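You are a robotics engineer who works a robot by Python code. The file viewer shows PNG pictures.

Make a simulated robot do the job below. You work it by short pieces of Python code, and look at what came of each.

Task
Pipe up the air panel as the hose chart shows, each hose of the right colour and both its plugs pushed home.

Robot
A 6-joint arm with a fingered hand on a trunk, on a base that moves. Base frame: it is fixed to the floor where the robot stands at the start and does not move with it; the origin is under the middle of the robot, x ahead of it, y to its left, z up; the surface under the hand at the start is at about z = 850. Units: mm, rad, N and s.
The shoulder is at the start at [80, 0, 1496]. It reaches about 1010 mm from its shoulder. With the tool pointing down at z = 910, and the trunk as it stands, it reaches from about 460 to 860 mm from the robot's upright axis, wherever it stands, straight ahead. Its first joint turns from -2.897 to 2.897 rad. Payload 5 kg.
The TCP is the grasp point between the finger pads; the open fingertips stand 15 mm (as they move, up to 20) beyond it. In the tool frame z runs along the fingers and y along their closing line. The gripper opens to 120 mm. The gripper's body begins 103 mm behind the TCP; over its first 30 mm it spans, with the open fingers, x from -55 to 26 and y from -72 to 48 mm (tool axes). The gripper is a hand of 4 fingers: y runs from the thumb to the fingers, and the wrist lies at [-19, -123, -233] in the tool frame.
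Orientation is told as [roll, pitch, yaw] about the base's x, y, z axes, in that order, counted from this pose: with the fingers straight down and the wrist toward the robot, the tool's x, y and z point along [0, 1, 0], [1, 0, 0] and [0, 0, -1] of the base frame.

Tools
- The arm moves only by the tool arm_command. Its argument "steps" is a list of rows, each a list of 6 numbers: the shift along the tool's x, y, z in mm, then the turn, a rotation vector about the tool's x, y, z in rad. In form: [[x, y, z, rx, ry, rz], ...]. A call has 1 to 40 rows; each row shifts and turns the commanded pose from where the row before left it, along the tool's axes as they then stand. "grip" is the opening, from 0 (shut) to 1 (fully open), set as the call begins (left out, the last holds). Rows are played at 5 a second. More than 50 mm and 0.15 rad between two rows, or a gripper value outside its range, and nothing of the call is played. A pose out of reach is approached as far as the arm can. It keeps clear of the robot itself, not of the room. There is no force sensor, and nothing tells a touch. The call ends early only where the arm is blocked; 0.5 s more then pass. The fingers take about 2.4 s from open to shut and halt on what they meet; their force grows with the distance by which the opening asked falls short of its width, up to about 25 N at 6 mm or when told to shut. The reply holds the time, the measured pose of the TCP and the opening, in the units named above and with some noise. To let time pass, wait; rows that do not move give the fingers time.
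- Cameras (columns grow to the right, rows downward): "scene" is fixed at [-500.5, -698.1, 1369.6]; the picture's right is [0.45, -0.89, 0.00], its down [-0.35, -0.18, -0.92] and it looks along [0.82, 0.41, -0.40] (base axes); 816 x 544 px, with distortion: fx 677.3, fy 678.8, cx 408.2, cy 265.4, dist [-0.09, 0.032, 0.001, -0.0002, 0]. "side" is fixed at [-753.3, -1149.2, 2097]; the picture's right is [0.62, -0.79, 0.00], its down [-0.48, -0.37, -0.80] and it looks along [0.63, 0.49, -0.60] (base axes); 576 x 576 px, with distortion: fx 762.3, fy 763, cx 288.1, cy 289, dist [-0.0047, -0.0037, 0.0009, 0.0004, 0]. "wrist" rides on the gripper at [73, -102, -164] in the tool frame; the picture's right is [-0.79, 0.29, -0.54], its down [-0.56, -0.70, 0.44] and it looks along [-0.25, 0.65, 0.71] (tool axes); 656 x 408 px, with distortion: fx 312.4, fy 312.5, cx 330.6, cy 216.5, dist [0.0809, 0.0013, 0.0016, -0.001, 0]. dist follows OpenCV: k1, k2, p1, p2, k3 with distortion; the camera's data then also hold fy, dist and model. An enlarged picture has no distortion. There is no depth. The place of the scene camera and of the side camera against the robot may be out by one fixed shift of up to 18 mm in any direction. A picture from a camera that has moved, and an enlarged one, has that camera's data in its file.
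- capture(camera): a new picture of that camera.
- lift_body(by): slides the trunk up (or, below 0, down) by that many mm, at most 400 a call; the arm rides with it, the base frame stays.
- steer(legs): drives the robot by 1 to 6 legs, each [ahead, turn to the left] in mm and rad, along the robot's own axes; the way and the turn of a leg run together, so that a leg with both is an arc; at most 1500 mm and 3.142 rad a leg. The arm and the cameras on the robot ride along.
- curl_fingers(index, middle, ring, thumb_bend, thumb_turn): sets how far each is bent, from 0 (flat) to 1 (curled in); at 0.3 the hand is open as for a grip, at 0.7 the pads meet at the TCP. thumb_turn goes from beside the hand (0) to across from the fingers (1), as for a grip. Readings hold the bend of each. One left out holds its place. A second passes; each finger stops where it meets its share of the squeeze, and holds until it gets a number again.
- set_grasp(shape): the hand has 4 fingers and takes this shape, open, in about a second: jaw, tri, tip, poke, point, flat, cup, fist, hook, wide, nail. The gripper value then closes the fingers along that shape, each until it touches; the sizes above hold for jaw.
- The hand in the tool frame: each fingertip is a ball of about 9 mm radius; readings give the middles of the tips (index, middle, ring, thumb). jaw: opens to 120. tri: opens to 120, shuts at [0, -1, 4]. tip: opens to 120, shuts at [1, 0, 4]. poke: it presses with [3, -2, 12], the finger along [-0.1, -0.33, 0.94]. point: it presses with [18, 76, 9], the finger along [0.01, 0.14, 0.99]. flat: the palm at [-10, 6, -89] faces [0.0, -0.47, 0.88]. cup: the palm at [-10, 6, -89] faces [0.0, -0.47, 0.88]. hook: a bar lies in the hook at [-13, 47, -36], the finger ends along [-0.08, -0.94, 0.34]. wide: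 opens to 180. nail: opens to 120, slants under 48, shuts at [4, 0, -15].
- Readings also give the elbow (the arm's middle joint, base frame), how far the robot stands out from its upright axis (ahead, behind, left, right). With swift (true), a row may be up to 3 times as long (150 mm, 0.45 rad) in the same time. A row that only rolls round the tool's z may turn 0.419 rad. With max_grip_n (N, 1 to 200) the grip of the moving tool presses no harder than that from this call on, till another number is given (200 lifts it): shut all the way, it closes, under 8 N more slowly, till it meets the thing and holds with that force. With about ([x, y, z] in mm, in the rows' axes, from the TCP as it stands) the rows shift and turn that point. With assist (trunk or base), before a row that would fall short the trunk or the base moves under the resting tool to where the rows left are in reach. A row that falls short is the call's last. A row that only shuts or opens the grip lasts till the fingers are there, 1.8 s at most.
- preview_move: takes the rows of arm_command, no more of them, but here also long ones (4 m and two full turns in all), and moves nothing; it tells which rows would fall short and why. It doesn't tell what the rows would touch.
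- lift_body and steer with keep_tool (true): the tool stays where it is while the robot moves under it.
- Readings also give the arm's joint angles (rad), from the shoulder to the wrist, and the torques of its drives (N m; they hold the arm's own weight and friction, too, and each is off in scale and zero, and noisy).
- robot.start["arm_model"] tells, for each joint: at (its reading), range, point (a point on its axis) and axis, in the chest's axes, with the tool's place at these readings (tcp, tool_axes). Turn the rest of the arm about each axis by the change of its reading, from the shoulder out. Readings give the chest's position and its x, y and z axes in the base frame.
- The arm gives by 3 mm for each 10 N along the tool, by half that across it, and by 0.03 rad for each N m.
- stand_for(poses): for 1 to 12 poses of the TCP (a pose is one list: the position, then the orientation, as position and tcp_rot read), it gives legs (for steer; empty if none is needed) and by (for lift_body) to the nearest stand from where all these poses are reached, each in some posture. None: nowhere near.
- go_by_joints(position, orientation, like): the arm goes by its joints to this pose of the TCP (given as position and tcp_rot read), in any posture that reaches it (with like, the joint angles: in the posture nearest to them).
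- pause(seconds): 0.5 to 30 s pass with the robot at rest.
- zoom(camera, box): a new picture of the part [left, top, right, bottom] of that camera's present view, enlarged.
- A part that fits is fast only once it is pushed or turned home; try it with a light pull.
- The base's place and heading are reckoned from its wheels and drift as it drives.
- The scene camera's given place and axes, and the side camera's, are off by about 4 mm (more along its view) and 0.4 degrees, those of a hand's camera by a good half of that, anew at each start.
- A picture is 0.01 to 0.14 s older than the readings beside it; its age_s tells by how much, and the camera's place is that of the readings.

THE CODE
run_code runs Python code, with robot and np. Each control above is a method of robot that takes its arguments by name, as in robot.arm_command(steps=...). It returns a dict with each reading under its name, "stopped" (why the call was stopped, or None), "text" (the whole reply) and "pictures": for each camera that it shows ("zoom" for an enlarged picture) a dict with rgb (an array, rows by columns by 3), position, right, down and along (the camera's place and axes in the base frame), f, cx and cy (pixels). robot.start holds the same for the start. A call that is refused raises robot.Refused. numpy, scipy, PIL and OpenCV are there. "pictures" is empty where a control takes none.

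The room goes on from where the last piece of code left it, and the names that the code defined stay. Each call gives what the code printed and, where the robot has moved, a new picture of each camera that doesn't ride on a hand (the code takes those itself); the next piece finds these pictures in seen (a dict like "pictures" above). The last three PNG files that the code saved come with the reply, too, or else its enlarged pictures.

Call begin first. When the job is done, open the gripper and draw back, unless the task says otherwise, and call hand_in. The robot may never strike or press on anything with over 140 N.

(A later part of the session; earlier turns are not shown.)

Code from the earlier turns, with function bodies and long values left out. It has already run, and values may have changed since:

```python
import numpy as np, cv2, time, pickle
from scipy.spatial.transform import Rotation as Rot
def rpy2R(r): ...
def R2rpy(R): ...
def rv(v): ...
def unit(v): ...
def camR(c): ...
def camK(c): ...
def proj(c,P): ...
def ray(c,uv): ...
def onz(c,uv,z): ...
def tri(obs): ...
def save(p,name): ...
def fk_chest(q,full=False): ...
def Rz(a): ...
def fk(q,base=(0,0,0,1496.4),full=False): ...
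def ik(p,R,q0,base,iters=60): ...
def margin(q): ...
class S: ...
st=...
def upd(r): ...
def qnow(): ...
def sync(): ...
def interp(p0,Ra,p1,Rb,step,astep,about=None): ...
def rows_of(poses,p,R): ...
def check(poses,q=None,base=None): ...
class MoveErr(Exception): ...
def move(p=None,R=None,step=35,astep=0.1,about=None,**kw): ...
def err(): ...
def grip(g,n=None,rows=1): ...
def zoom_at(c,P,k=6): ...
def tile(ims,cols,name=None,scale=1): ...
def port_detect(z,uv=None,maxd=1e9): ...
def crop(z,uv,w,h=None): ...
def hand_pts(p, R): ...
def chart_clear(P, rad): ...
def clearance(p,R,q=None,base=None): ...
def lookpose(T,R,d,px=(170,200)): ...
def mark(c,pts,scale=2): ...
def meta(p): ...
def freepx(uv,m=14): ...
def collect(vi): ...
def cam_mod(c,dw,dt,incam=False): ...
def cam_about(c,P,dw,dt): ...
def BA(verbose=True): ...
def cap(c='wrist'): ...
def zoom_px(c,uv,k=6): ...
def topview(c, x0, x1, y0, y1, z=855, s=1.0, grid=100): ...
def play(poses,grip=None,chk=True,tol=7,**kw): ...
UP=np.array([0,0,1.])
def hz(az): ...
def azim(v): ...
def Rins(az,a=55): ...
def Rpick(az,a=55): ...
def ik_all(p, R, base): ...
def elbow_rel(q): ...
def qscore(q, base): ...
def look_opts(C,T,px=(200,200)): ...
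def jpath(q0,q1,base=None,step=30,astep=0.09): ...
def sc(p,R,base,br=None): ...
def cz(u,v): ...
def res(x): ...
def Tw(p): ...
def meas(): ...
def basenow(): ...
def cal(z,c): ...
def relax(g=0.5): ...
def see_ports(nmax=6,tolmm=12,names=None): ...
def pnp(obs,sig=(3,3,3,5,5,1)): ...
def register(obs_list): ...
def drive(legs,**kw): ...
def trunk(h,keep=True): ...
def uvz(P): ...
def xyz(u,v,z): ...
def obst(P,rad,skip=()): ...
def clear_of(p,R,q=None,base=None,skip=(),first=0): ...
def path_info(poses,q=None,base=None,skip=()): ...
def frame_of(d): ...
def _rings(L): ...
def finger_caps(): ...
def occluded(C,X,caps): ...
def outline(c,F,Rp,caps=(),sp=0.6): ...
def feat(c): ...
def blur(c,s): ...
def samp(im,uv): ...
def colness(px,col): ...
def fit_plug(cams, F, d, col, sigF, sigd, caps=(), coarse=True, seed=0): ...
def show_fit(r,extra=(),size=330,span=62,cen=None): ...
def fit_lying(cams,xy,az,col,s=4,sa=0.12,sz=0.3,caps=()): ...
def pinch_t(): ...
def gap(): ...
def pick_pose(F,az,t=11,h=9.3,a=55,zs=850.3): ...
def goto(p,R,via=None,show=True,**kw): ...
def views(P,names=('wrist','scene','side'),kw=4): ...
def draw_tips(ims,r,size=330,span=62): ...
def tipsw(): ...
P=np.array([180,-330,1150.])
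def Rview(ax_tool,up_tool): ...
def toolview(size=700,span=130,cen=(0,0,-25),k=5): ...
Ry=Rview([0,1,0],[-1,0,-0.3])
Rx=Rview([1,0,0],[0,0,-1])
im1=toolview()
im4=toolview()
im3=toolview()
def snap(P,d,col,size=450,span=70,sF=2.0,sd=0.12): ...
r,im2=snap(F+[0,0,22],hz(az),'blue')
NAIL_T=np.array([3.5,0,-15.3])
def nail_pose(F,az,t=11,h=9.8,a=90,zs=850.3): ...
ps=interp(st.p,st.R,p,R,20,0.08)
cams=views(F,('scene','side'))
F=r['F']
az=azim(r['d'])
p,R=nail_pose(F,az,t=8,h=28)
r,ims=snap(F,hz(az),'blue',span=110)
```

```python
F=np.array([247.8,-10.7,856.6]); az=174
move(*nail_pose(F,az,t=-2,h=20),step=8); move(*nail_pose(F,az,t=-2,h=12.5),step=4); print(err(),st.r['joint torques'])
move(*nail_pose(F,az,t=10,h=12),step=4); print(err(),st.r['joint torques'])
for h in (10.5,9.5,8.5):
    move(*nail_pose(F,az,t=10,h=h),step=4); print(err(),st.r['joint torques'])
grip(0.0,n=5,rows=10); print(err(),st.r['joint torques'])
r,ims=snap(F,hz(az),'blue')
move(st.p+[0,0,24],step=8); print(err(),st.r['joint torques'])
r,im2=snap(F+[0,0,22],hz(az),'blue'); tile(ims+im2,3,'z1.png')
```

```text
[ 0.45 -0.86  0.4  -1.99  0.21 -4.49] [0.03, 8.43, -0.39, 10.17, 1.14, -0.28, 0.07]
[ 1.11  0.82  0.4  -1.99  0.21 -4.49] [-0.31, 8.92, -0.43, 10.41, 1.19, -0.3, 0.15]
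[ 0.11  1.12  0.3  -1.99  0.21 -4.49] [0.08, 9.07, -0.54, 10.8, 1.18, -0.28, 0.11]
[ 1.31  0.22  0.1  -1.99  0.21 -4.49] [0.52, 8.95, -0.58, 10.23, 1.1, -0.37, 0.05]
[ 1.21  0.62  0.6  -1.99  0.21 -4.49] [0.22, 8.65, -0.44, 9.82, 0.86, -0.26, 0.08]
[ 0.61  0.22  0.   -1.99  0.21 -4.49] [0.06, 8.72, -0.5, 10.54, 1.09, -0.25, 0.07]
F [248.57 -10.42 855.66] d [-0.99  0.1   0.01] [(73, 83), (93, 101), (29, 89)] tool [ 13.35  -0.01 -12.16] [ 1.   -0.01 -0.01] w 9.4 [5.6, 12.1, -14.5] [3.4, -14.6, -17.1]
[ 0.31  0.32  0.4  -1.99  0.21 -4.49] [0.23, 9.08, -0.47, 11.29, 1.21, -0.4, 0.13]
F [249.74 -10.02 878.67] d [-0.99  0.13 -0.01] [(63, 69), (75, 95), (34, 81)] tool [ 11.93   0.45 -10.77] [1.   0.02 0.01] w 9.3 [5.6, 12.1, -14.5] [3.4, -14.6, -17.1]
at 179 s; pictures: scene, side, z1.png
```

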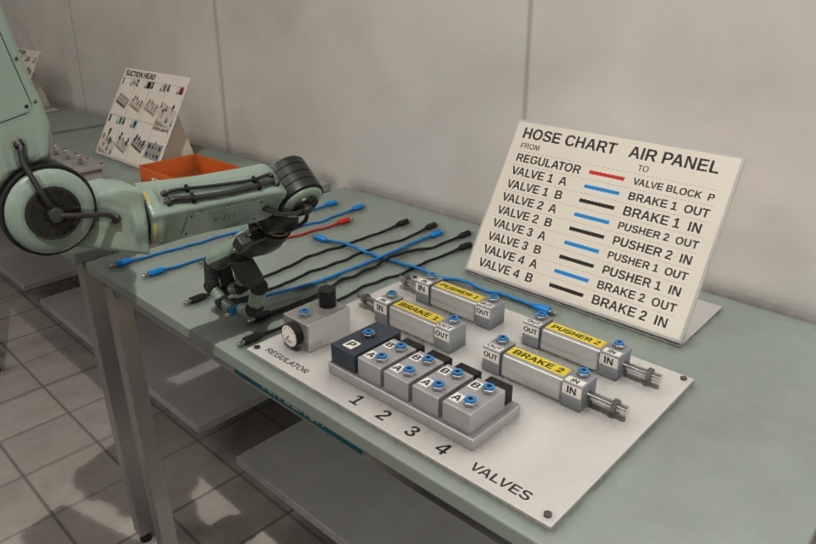

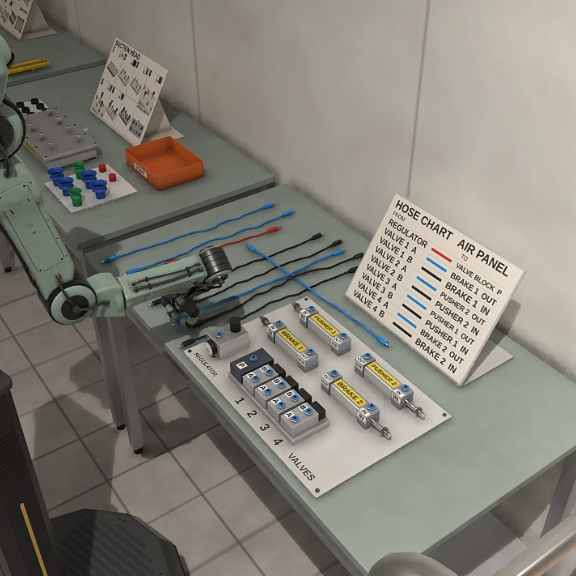

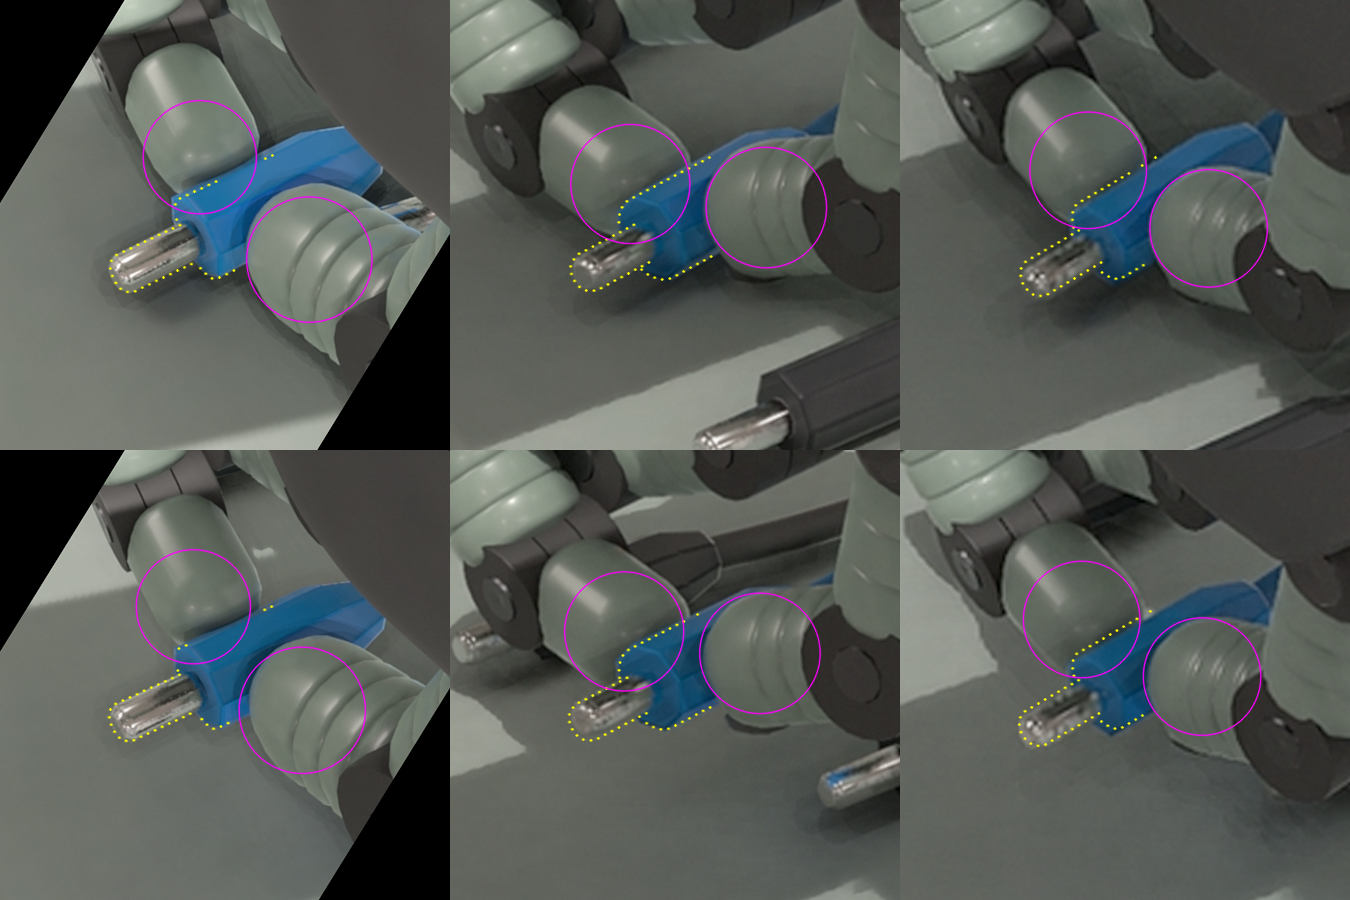

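```python
move(st.p+[0,18,-12],step=8); G=dict(F=np.array([12.5,0.2,-11.3]),d=np.array([1,0,0.]))
def snaph(col='blue',**kw):
    p,R=meas(); r,ims=snap(p+R@G['F'],R@G['d'],col,**kw); G['F']=R.T@(r['F']-p); G['d']=R.T@r['d']; return ims
ims=snaph(size=330,sF=1.2,sd=0.07)[:2]
upd(robot.pause(seconds=10)); ims+=snaph(size=330,sF=1.2,sd=0.07)[:2]
for n in (10,16,25):
    grip(0,n=n,rows=8); print(n); ims+=snaph(size=330,sF=1.2,sd=0.07)[:2]
tile(ims,4,'z1.png')
```

```text
F [246.86   4.41 868.42] d [-0.99  0.03  0.15] [(78, 91), (73, 95), (72, 92)] tool [ 15.04  -1.98 -13.9 ] [ 0.99 -0.07 -0.16] w 8.4 [5.1, 12.0, -14.6] [4.5, -15.1, -16.9]
F [246.21   3.07 869.57] d [-0.99  0.02  0.14] [(87, 102), (59, 105), (81, 100)] tool [ 15.58  -3.15 -14.75] [ 0.99 -0.08 -0.14] w 8.1 [5.1, 12.0, -14.6] [2.3, -16.6, -15.9]
10
F [246.47   3.29 869.79] d [-0.99  0.01  0.16] [(81, 98), (55, 94), (76, 91)] tool [ 15.34  -2.91 -14.98] [ 0.98 -0.08 -0.16] w 7.8 [5.1, 12.0, -14.6] [4.2, -15.0, -15.6]
16
F [246.73   3.29 869.21] d [-0.99 -0.01  0.17] [(77, 94), (64, 96), (81, 93)] tool [ 15.08  -2.88 -14.39] [ 0.98 -0.11 -0.17] w 6.0 [5.5, 11.1, -15.3] [2.5, -14.0, -16.4]
25
F [246.06   3.47 869.37] d [-0.99 -0.02  0.14] [(75, 91), (63, 97), (82, 92)] tool [ 15.76  -2.77 -14.56] [ 0.98 -0.12 -0.14] w 6.1 [6.2, 10.6, -14.1] [3.1, -13.7, -16.9]
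at 197 s; pictures: scene, side, z1.png
```

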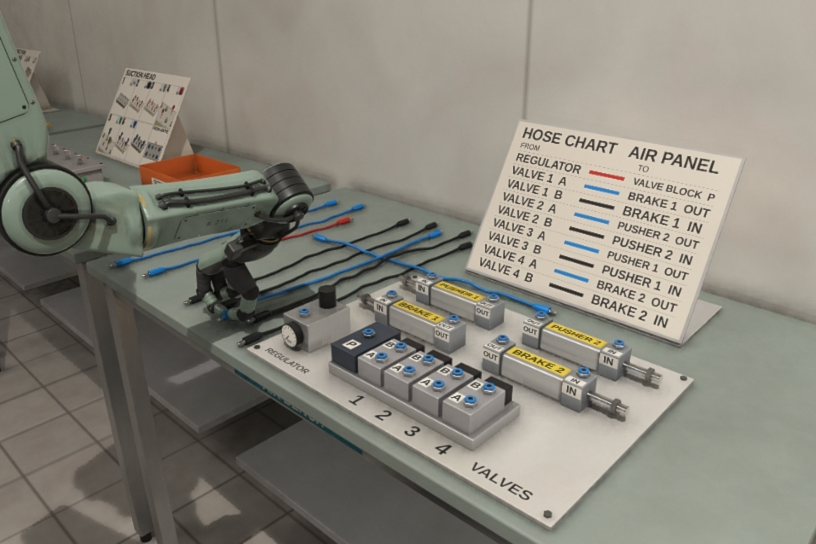

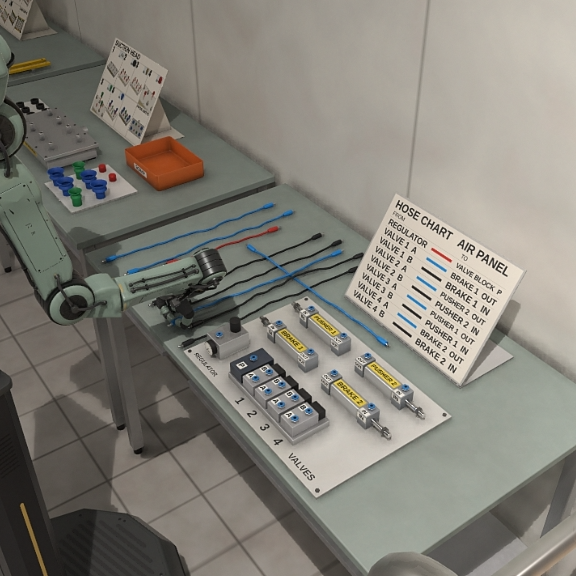

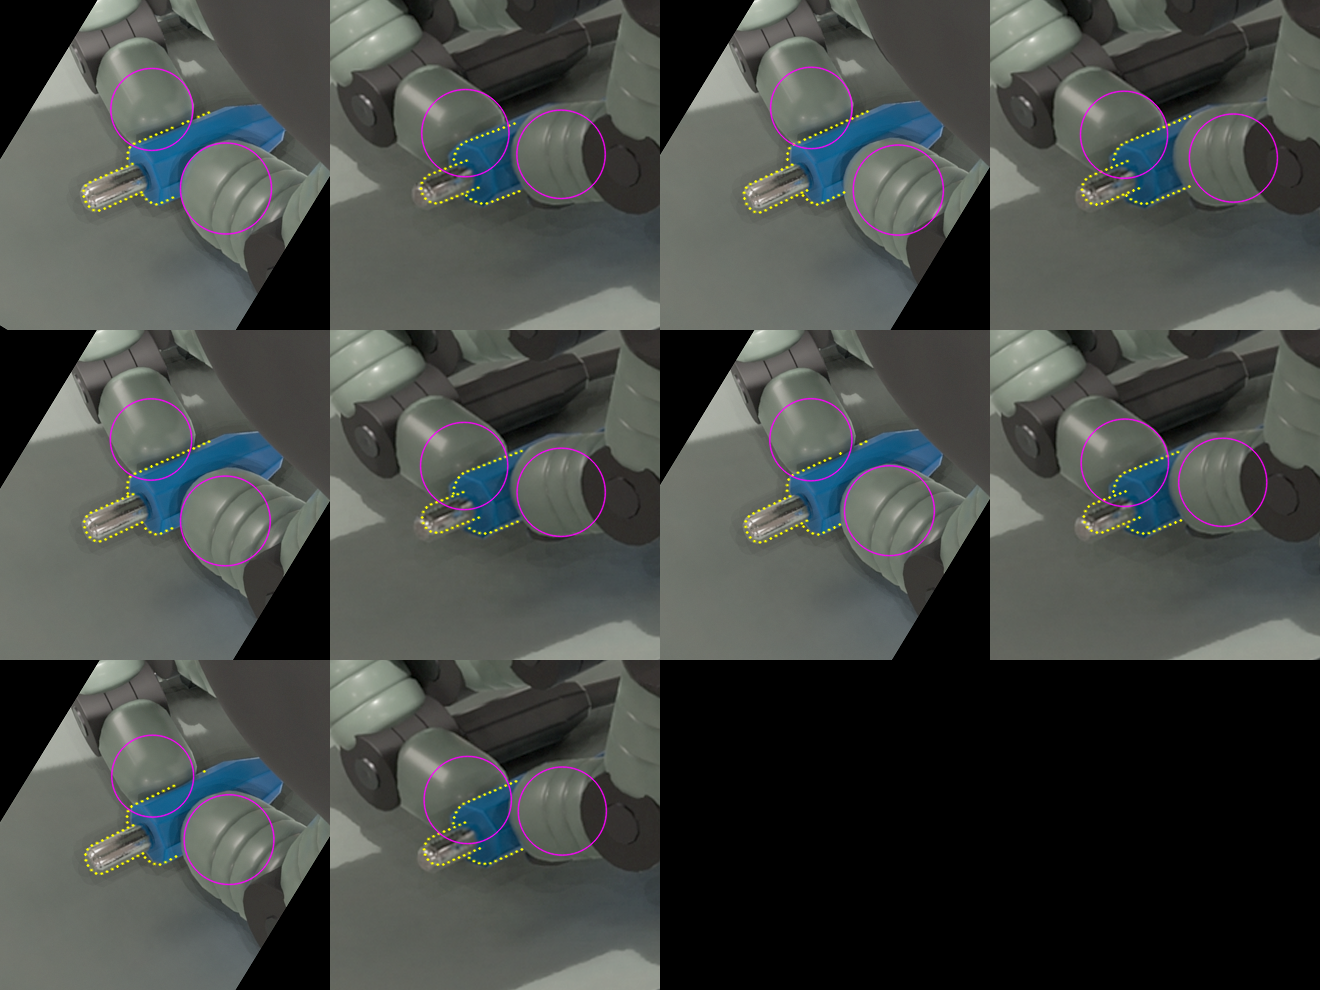

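```python
move(st.p+[0,0,-11],step=4); grip(0.2,n=200,rows=5); move(st.p+[0,0,45],step=15)
upd(robot.set_grasp(shape='tip')); grip(0.17,rows=12)
F=np.array([247.5,6,856.6]); cams=views(F); r=fit_lying(cams,F,178,'blue',s=3,caps=finger_caps()); print(r['F'],azim(r['d']),r['q']); F=r['F']; az=azim(r['d'])
ims=show_fit(r,size=450,span=70)
sync(); move(*pick_pose(F,az,t=11,h=25,a=90),step=10); relax(); print(err())
for h in (13,11,10,9,8,7):
    move(*pick_pose(F,az,t=11,h=h,a=90),step=4); print(h,err(),st.r['joint torques'])
r,im2=snap(F,hz(az),'blue',sF=1,sd=0.04); tile(ims+im2,3,'z1.png')
```

```text
[247.03   7.48 856.71] 174.3549883596142 [(94, 133), (138, 156), (118, 142)]
[-0.57 -0.05  0.4  -3.41  1.05 -1.88]
13 [-0.24  0.21  0.1  -4.88  1.49 -2.69] [0.53, 8.11, -0.39, 10.72, 1.19, -0.21, 0.09]
11 [-0.44  0.71 -0.3  -4.88  1.49 -2.69] [0.13, 8.27, -0.35, 10.82, 1.15, -0.25, 0.1]
10 [-0.44  0.91  0.4  -2.89  1.29 -2.69] [0.46, 8.17, -0.47, 9.73, 0.81, -0.04, 0.03]
9 [-0.94  0.4   0.9  -0.8   2.09 -2.69] [0.71, 7.74, -0.49, 8.7, 0.47, 0.17, 0.0]
8 [-1.24  0.3   2.2   1.19  1.89 -2.68] [0.26, 7.14, -0.44, 7.8, 0.4, 0.21, -0.02]
7 [-1.14  0.2   2.9  -0.8   2.09 -2.69] [0.23, 7.01, -0.54, 7.65, 0.51, 0.07, -0.03]
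F [247.15   8.28 856.41] d [-0.99  0.1   0.03] [(105, 121), (114, 120), (60, 112)] tool [10.78  0.09  8.21] [ 1.    0.   -0.03] w 21.4 [1.0, 18.2, 4.4] [-0.4, -20.5, 2.9]
at 211 s; pictures: scene, side, z1.png
```

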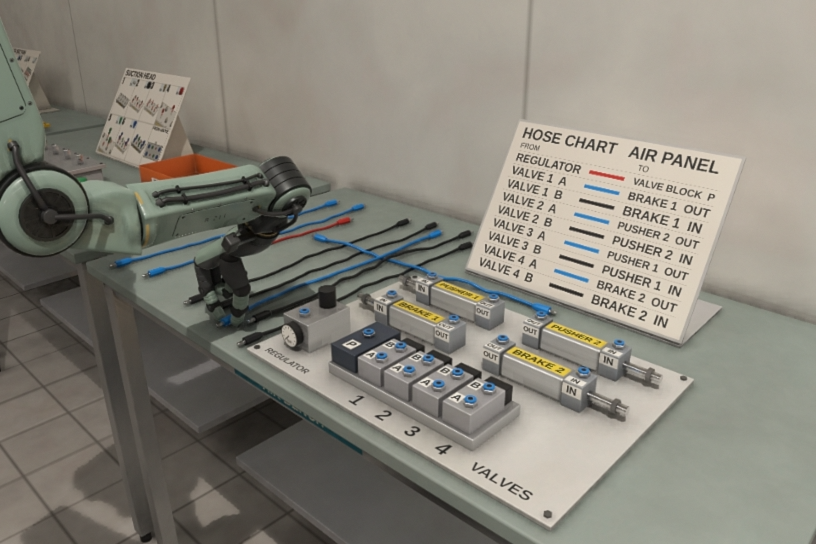

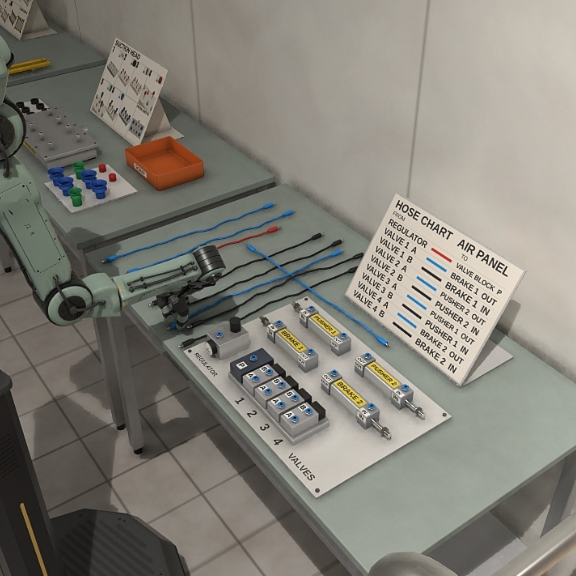

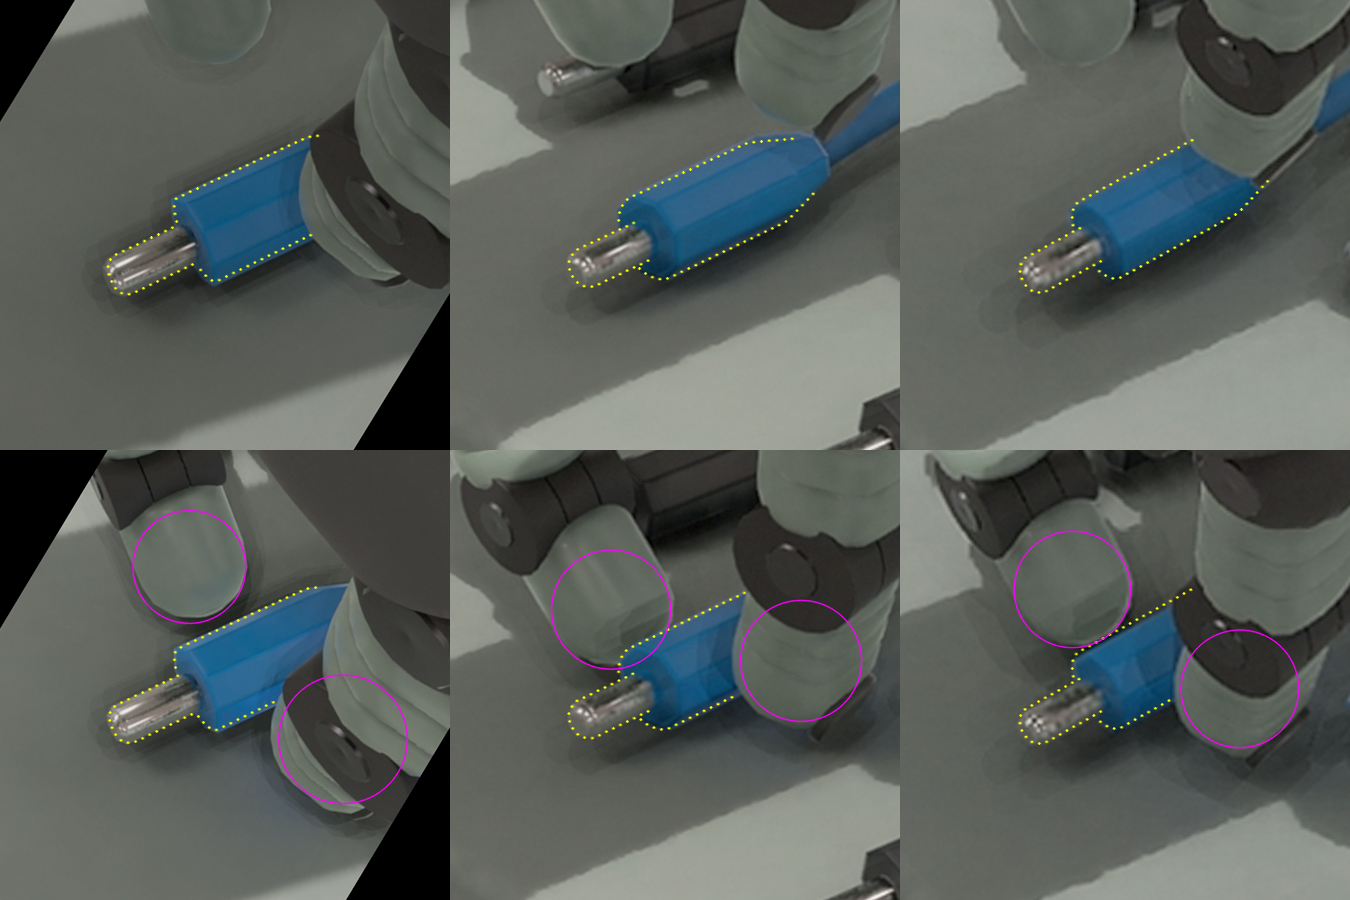

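```python
move(*pick_pose(F,az,t=11,h=8.7,a=90),step=4)
grip(0.0,n=5,rows=10); print(err(),st.r['joint torques'])
G=dict(F=np.array([11.5,0,8.2]),d=np.array([1,0,0.]))
ims=snaph(size=330,sF=1.0,sd=0.05)[:2]
move(st.p+[0,0,12],step=6); ims+=snaph(size=330,sF=1.0,sd=0.05)[:2]
if st.r['gripper_width']>5:
  for n in (5,10,16,25):
    grip(0,n=n,rows=12); print(n); ims+=snaph(size=330,sF=1.0,sd=0.05)[:2]
    if st.r['gripper_width']<3: break
tile(ims,4,'z1.png')
```

```text
[-0.94  0.9   2.8   1.   -0.1  -2.68] [0.62, 6.95, -0.5, 8.36, 0.1, 0.01, 0.02]
F [248.     9.28 855.72] d [-0.99  0.14 -0.01] [(69, 93), (95, 101), (43, 94)] tool [10.19  0.44 10.48] [1.   0.04 0.01] w 4.6 [2.1, 12.6, 5.8] [0.4, -14.2, 3.6]
F [246.27   6.37 860.77] d [-0.98  0.15 -0.11] [(48, 77), (63, 124), (55, 114)] tool [11.67 -1.8  15.06] [0.99 0.05 0.12] w 4.3 [3.7, 7.1, 4.0] [1.0, -8.1, 2.0]
at 215 s; pictures: scene, side, z1.png
```

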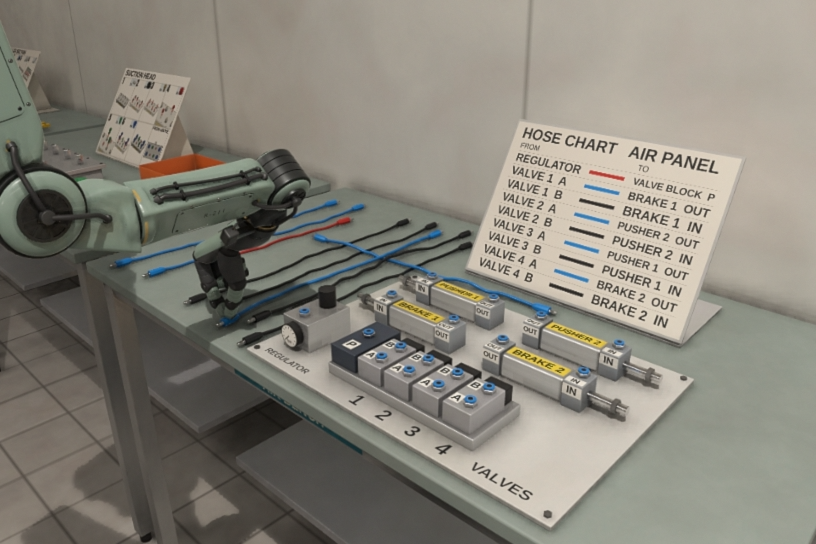

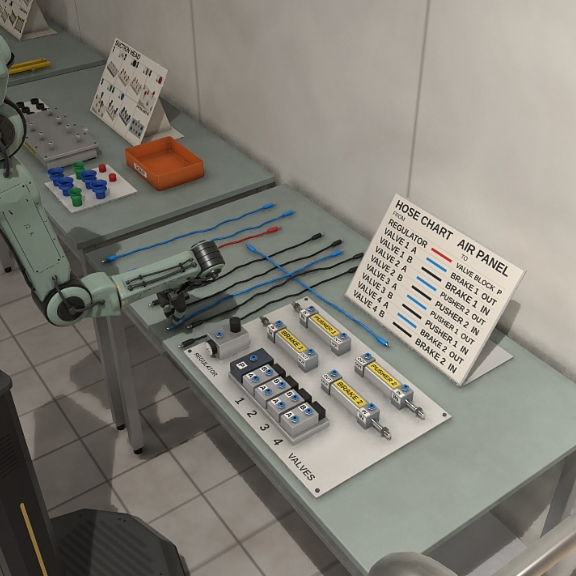

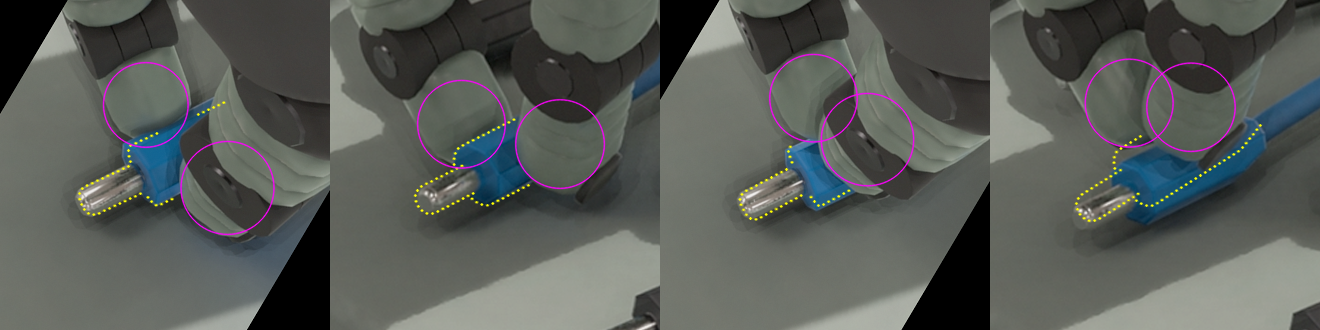

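```python
grip(0.2,n=200,rows=3); move(st.p+[0,0,40],step=15)
upd(robot.set_grasp(shape='nail')); grip(0.17,rows=12)
cams=views(F); r=fit_lying(cams,F,az,'blue',s=3,caps=finger_caps()); print(r['F'],azim(r['d']),r['q']); F=r['F']; az=azim(r['d'])
A=63
move(*nail_pose(F,az,t=12,h=30,a=A),step=10); sync(); move(*nail_pose(F,az,t=12,h=20,a=A),step=10); relax(); print(err())
for h in (14,12,11,10,9,8):
    move(*nail_pose(F,az,t=12,h=h,a=A),step=4); print(h,err(),st.r['joint torques'])
r,im2=snap(F,hz(az),'blue',sF=1,sd=0.04,span=120,size=520); tile(im2,3,'z1.png')
```

```text
[246.03   7.55 856.82] 171.09223413807987 [(133, 169), (143, 159), (129, 158)]
[-1.1  -1.05 -0.94 -3.55 -4.57 -1.21]
14 [ 0.7  -0.89 -0.28 -5.08 -6.53 -1.72] [0.23, 12.07, -0.33, 9.49, 1.08, -0.89, 0.07]
12 [ 1.8  -1.68 -1.18 -5.39 -8.5  -1.72] [0.19, 11.88, -0.45, 9.32, 1.06, -0.94, 0.09]
11 [ 0.89 -0.69  0.22 -5.39 -8.5  -1.72] [0.22, 12.64, -0.44, 9.01, 1.02, -0.81, 0.07]
10 [ 2.2  -1.28 -0.78 -4.09 -6.68 -1.73] [0.17, 12.21, -0.34, 8.65, 0.97, -0.65, 0.04]
9 [ 2.2  -0.88 -0.08 -4.25 -7.67 -2.73] [-0.6, 11.28, -0.39, 8.57, 1.01, -0.58, 0.06]
8 [ 2.5  -1.28  0.92 -6.23 -7.36 -2.72] [-0.39, 10.82, -0.51, 7.97, 0.75, -0.19, -0.05]
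F [246.42   7.81 858.48] d [-0.99  0.14  0.08] [(94, 120), (116, 127), (84, 115)] tool [15.85  1.1  -8.27] [ 0.93 -0.02  0.37] w 21.6 [4.1, 20.3, -15.7] [3.4, -19.8, -17.3]
at 229 s; pictures: scene, side, z1.png
```

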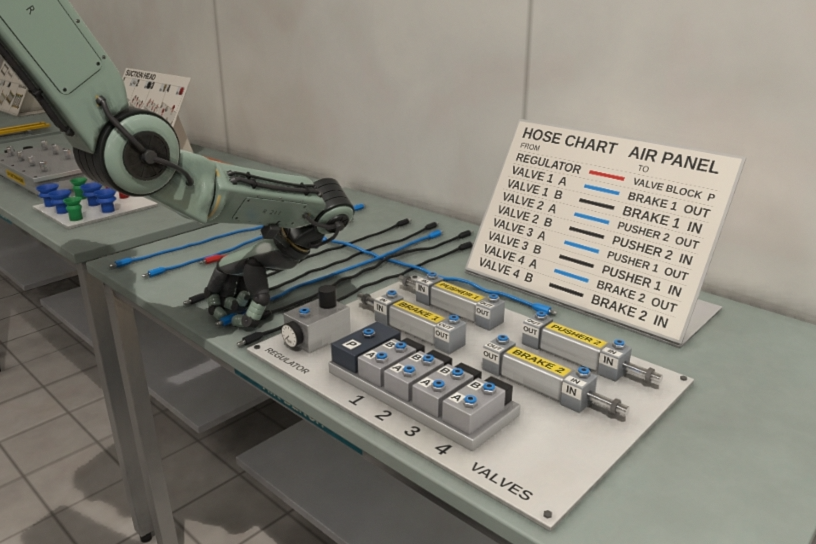

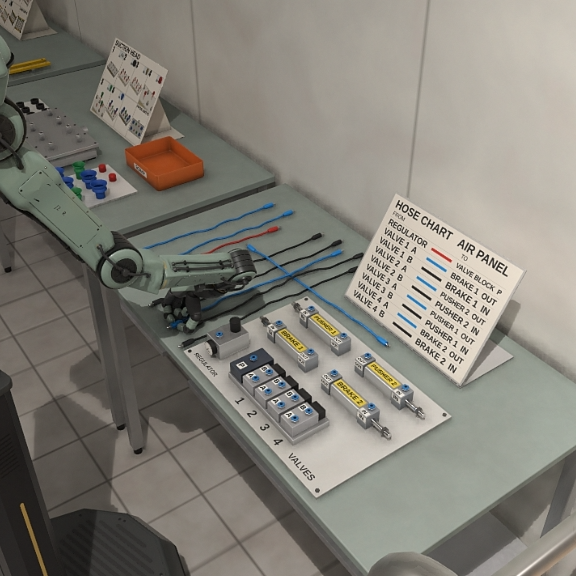

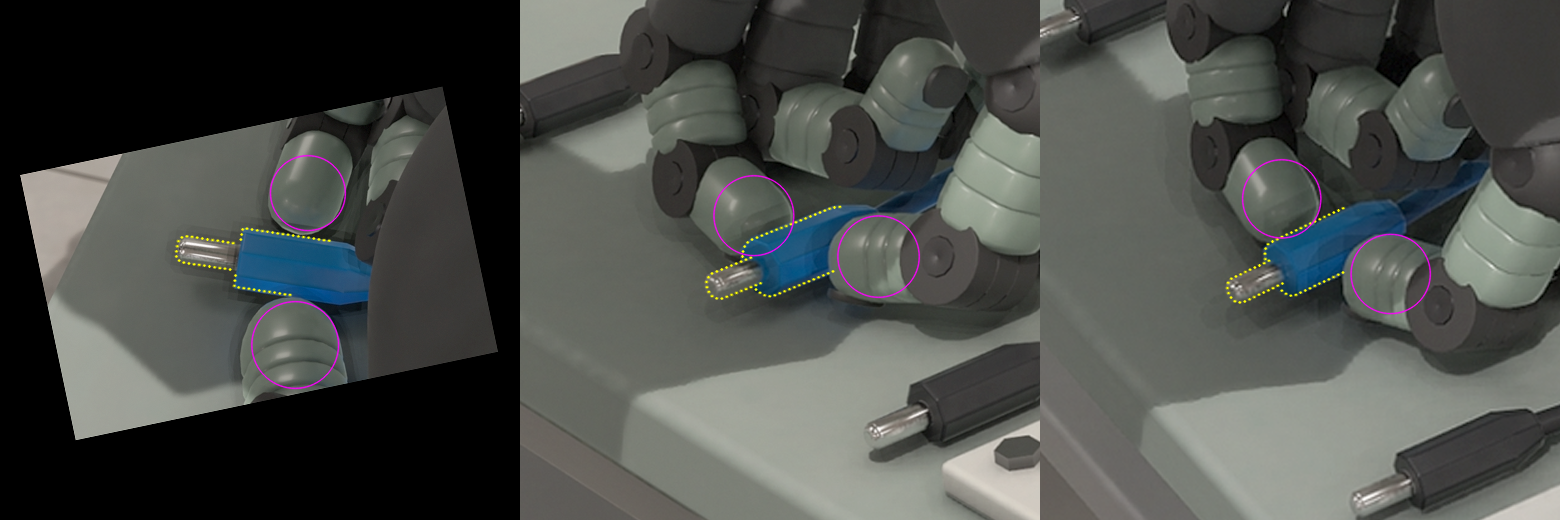

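```python
move(*nail_pose(F,az,t=12,h=8.7,a=A),step=4)
grip(0.0,n=5,rows=10); print(err(),st.r['joint torques'])
G=dict(F=np.array([14.5,0,-7.5]),d=np.array([0.9,0,0.43]))
ims=snaph(size=330,sF=1.0,sd=0.05)[:2]
move(st.p+[0,0,14],step=6); ims+=snaph(size=330,sF=1.0,sd=0.05)[:2]
if st.r['gripper_width']>5:
  for n in (5,10,16,25):
    grip(0,n=n,rows=12); print(n); ims+=snaph(size=330,sF=1.0,sd=0.05)[:2]
    if st.r['gripper_width']<3: break
tile(ims,4,'z1.png')
```

```text
[ 0.6  -1.29  1.02 -4.25 -7.67 -2.73] [-0.34, 11.6, -0.48, 8.37, 1.02, -0.64, 0.03]
F [245.76   3.13 858.57] d [-0.99  0.08  0.07] [(102, 111), (98, 110), (76, 109)] tool [13.78 -3.29 -8.49] [ 0.92 -0.08  0.38] w 8.9 [5.1, 12.3, -14.5] [2.9, -16.4, -16.8]
F [245.39   3.92 871.03] d [-0.99  0.11  0.08] [(83, 110), (110, 115), (100, 112)] tool [15.29 -3.14 -9.49] [ 0.93 -0.05  0.37] w 8.6 [5.1, 12.3, -14.5] [2.8, -17.1, -15.6]
5
F [245.37   3.75 871.  ] d [-0.99  0.12  0.08] [(87, 106), (108, 115), (102, 111)] tool [15.33 -3.22 -9.55] [ 0.93 -0.04  0.38] w 8.7 [5.1, 12.3, -14.5] [2.8, -17.1, -15.6]
10
F [245.48   3.41 871.16] d [-0.99  0.09  0.07] [(96, 114), (107, 114), (99, 111)] tool [15.25 -3.54 -9.77] [ 0.92 -0.07  0.38] w 8.5 [5.1, 12.3, -14.5] [2.6, -16.2, -16.9]
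16
F [245.29   3.42 871.24] d [-0.99  0.09  0.07] [(86, 115), (105, 114), (101, 113)] tool [15.45 -3.56 -9.75] [ 0.92 -0.06  0.38] w 7.6 [4.4, 10.5, -15.0] [2.6, -16.2, -16.9]
25
F [245.37   3.46 871.06] d [-0.99  0.09  0.08] [(97, 114), (104, 110), (98, 112)] tool [15.3  -3.5  -9.62] [ 0.92 -0.07  0.38] w 6.9 [4.4, 10.5, -15.0] [3.0, -15.5, -17.4]
at 243 s; pictures: scene, side, z1.png
```

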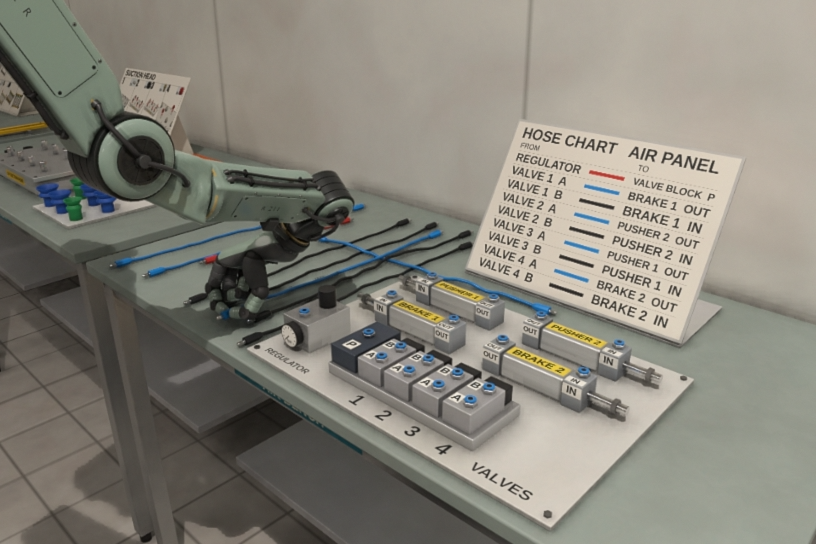

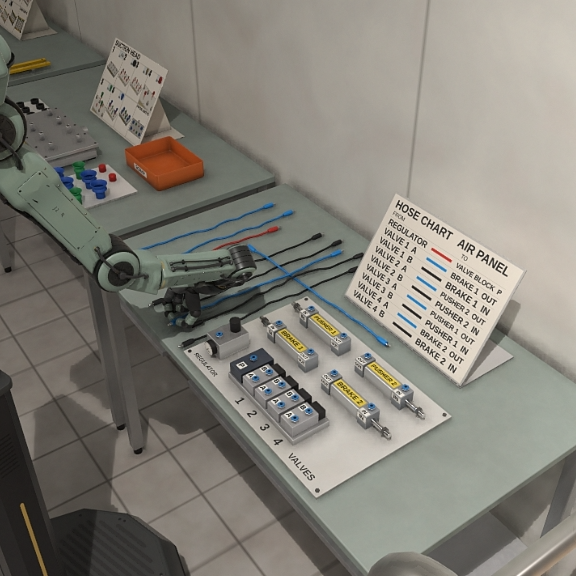

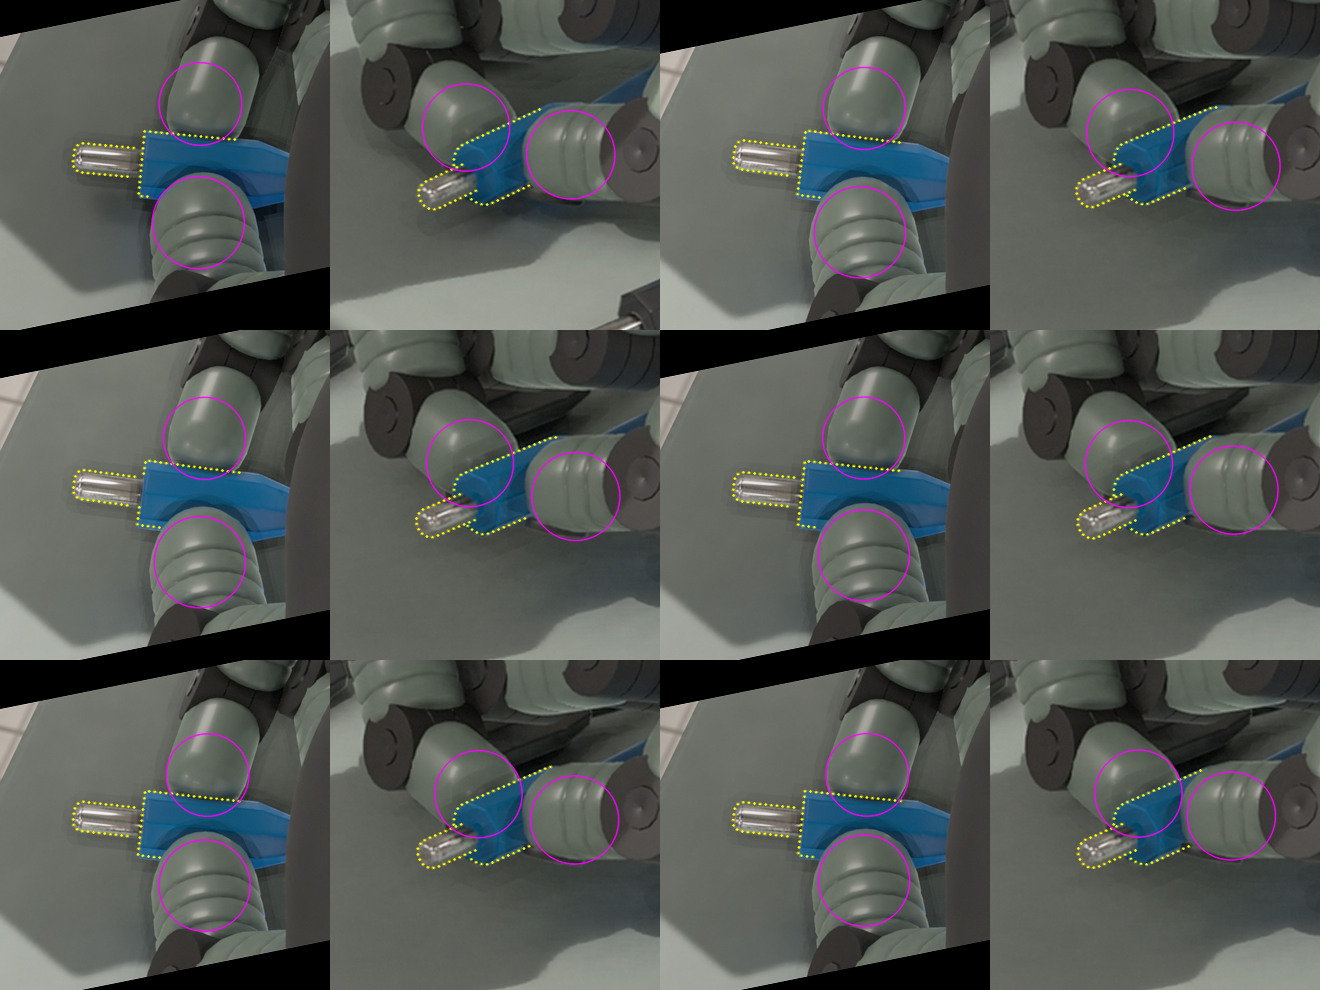

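```python
libB = r'''
NAIL_T=np.array([3.5,0,-15.3])
def nail_pose(F,az,t=12,h=9.8,a=63,zs=850.3):
    R=Rpick(az,a); C=np.array([F[0],F[1],zs+h])-t*hz(az); return C-R@NAIL_T,R
HS=np.array([[4,14,-15,9.5],[3,-14,-16,9.5],[4,33,-21,10.5],[2,-40,-23,12],[5,52,-45,11],[0,-51,-64,14],[0,-38,-88,19],[5,38,-88,17],[-13,4,-37,11],[-15,40,-35,12],[-34,-4,-48,11],[-38,30,-43,13],[-40,30,-90,15],
 [-15,-10,-115,38],[-15,-45,-130,42],[-19,-85,-180,42],[-19,-123,-233,55],[75,-108,-171,17],[55,-100,-172,7],[35,-92,-172,7],[2,-27,-19,10],[4,24,-18,9.5],[1,-46,-43,12]],float)
def finger_caps():
    p,R=meas(); ft=np.array(st.r['fingertips']); i,t=ft[0].copy(),ft[3].copy()
    if st.r['shape']=='nail':
        i=np.array([4.5,i[1],-15]); t=np.array([3,t[1],-16.3])
        C=[(i,i+[0,19,-6],10),(i+[0,19,-6],i+[0,38,-30],11.5),(i+[0,38,-30],[5,38,-88],12),(t,t+[0,-24,-7],10.3),(t+[0,-24,-7],[0,-51,-64],13),([0,-51,-64],[0,-33,-95],19)]
    else:
        C=[(i,i+[0,10,-18],10),(i+[0,10,-18],[3,42,-45],12),(t,t+[0,-10,-25],10.2),(t+[0,-10,-25],[0,-38,-60],13),([0,-38,-60],[0,-33,-95],18)]
    C+=[([-13,4,-37],[-15,40,-35],11.5),([-34,-4,-48],[-38,30,-43],12),([-13,4,-37],ft[1],10),([-34,-4,-48],ft[2],10),([-15,40,-35],[-15,35,-80],12),([-38,30,-43],[-40,30,-85],12),([-15,20,-100],[-19,-60,-150],40),([-19,-60,-150],[-19,-123,-233],45)]
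    return [(p+R@np.array(a,float),p+R@np.array(b,float),r) for a,b,r in C]
def snap(P,d,col,size=450,span=70,sF=2.0,sd=0.12,names=('wrist','scene','side'),tips=False):
    cams=views(P-2*d,names); Rp=frame_of(d); r=fit_plug(cams,P,d,col,np.eye(3)*sF,Rp[:,:2]*sd,finger_caps()); p,R=meas()
    print('F',r['F'],'d',r['d'],r['q'],'tool',R.T@(r['F']-p),R.T@r['d'],'w',st.r['gripper_width'])
    ims=show_fit(r,size=size,span=span)
    return r,(draw_tips(ims,r,size,span) if tips else ims)
def snaph(col=None,**kw):
    p,R=meas(); r,ims=snap(p+R@G['F'],R@unit(G['d']),col or G['col'],**kw); G['F']=R.T@(r['F']-p); G['d']=R.T@r['d']; return ims
def ins_pose(tip,f,lean=0):
    # pose that has the held plug upright with its pin's tip at 'tip', the fingers pointing to azimuth f
    d=unit(G['d']); R=Rot.align_vectors([-UP,hz(f)],[d,unit(np.array([0,0,1.])-d[2]*d)],weights=[1e3,1])[0].as_matrix()
    R=rv(np.cross(UP,hz(f))*np.radians(lean))@R
    return np.asarray(tip,float)-R@(G['F']+14.1*d),R
'''
open('libB.py','w').write(libB); exec(libB); G['col']='blue'
p1=(st.p+[0,0,25],st.R)
v1=(np.array([270,0,1000.]),Rpick(140,100)); v2=ins_pose([290,-60,1050],-70)
ps=interp(st.p,st.R,*p1,10,0.1); q1=check(ps)[2]
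ps=goto(*v2,via=[p1,v1]); print(path_info(ps)); print(np.array([p for p,R in ps])[::3])
```

```text
{'ok': True, 'n': 27, 'q': array([-0.36, -0.34,  0.  ,  2.06, -1.15, -0.99, -0.07]), 'margin': 0.14, 'jump': 0.12, 'clear': (37.2, 'table', 0, 1), 'sing': 0.99, 'score': -0.17}
[[ 254.15    6.38  882.81]
 [ 267.66    3.39  889.28]
 [ 274.66    0.97  923.84]
 [ 271.8     0.03  986.39]
 [ 264.39  -16.21  980.48]
 [ 259.02  -45.38  966.44]
 [ 261.23  -72.84  974.28]
 [ 271.99  -88.91 1002.79]
 [ 287.84  -85.65 1045.84]]
at 243 s; pictures: none, as the robot has not moved
```

```python
v1=(np.array([290,-10,1020.]),Rpick(140,100)); v2=ins_pose([380,-200,1080],-95)
ps=goto(*v2,via=[p1,v1]); print(path_info(ps)); play(ps); sync()
ims=snaph(size=330,sF=1.0,sd=0.05); tile(ims,3,'z1.png')
save(zoom_at('scene',st.p+[50,60,-60],2),'z2.png'); save(zoom_at('side',st.p+[50,60,-60],2.8),'z3.png')
```

```text
{'ok': True, 'n': 29, 'q': array([-0.02,  0.05,  0.  ,  1.78, -1.14, -1.12, -0.14]), 'margin': 0.14, 'jump': 0.12, 'clear': (38.5, 'table', 0, 0), 'sing': 1.12, 'score': 0.11}
F [ 380.53 -202.54 1092.71] d [ 0.04  0.13 -0.99] [(78, 101), (117, 131), (88, 108)] tool [15.21 -3.11 -5.69] [ 0.97 -0.06  0.25] w 5.0
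at 254 s; pictures: scene, side, z1.png, z2.png, z3.png
```

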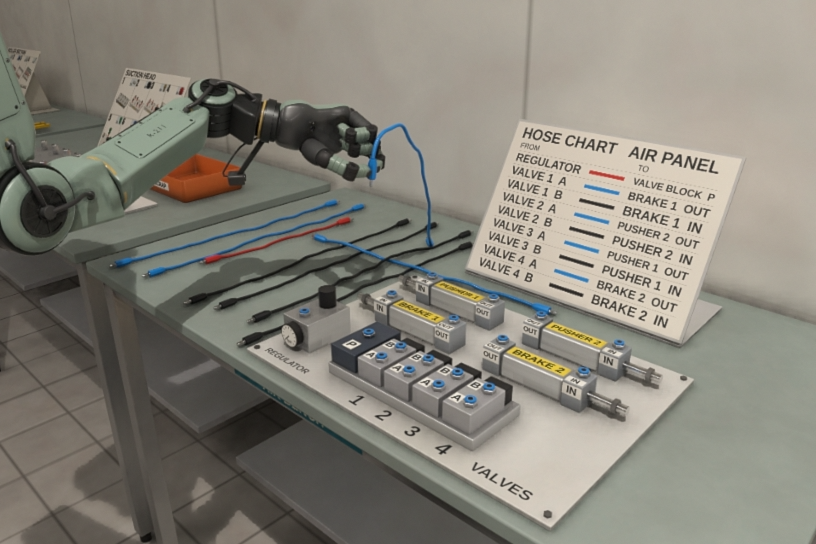

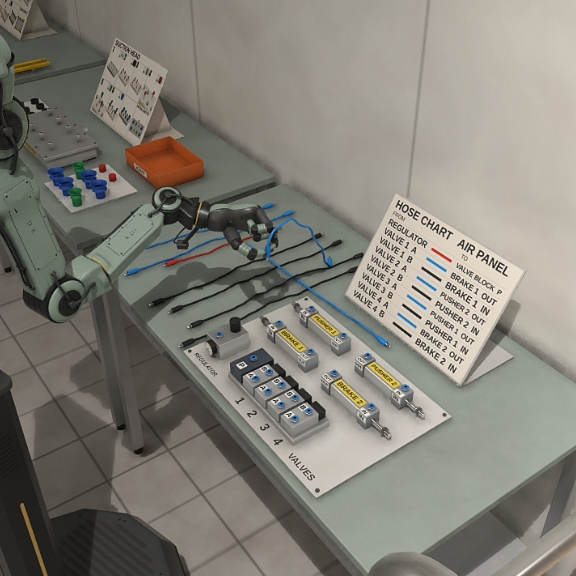

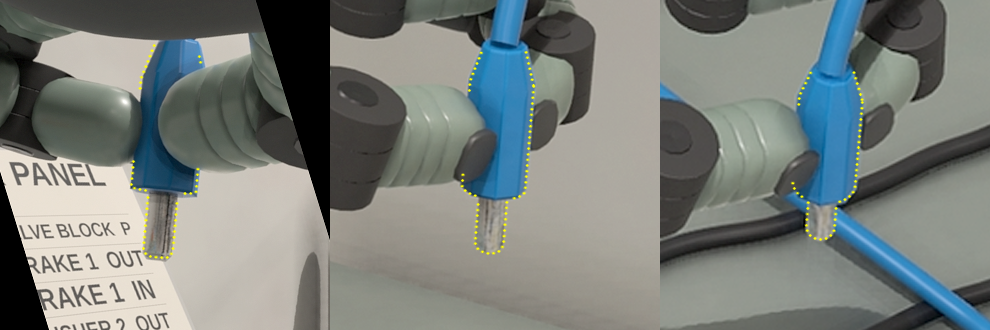

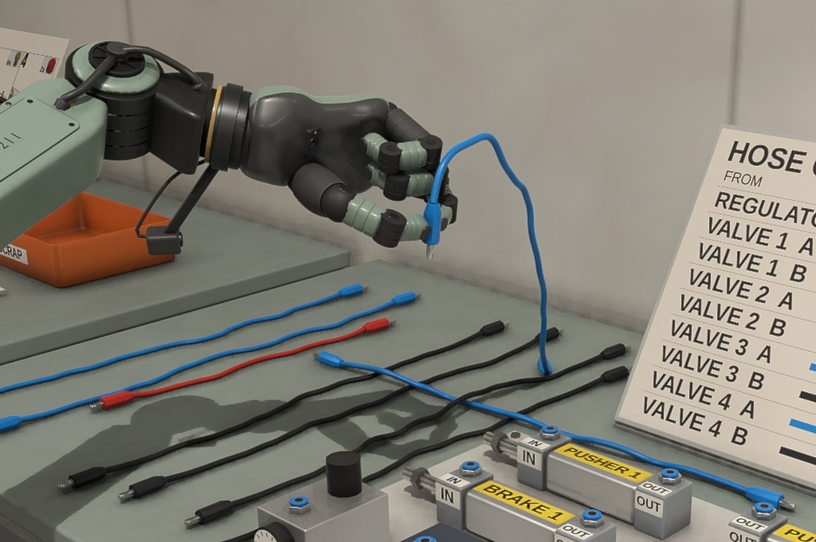

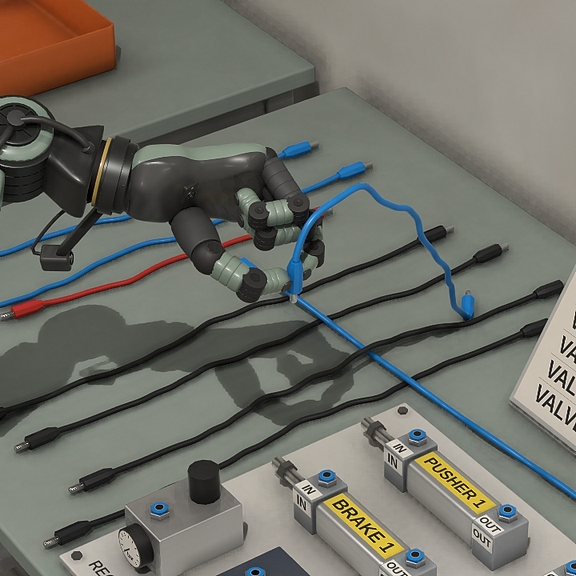

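```python
ims=[]
for i in range(2):
    upd(robot.pause(seconds=6)); ims+=snaph(size=500,span=55,sF=1.0,sd=0.05,tips=True)
    print(st.r['fingertips'],st.r['bend'])
tile(ims,3,'z1.png')
```

```text
F [ 379.57 -203.67 1093.04] d [-0.03  0.09 -1.  ] [(96, 100), (116, 138), (85, 115)] tool [14.24 -3.6  -4.79] [ 0.95 -0.12  0.29] w 4.8
[[5.8, 9.8, -14.2], [-11.5, -2.4, -68.7], [-32.7, -4.1, -77.7], [2.7, -15.1, -17.2]] [0.75, 1.0, 1.0, 0.48, 1.0]
F [ 379.79 -204.25 1093.14] d [-0.04  0.07 -1.  ] [(101, 105), (119, 137), (93, 118)] tool [13.97 -3.31 -4.31] [ 0.94 -0.12  0.31] w 4.3
[[5.4, 11.0, -13.5], [-11.5, -2.4, -68.7], [-32.7, -4.1, -77.7], [2.6, -14.1, -17.2]] [0.74, 1.0, 1.0, 0.48, 1.0]
at 269 s; pictures: scene, side, z1.png
```

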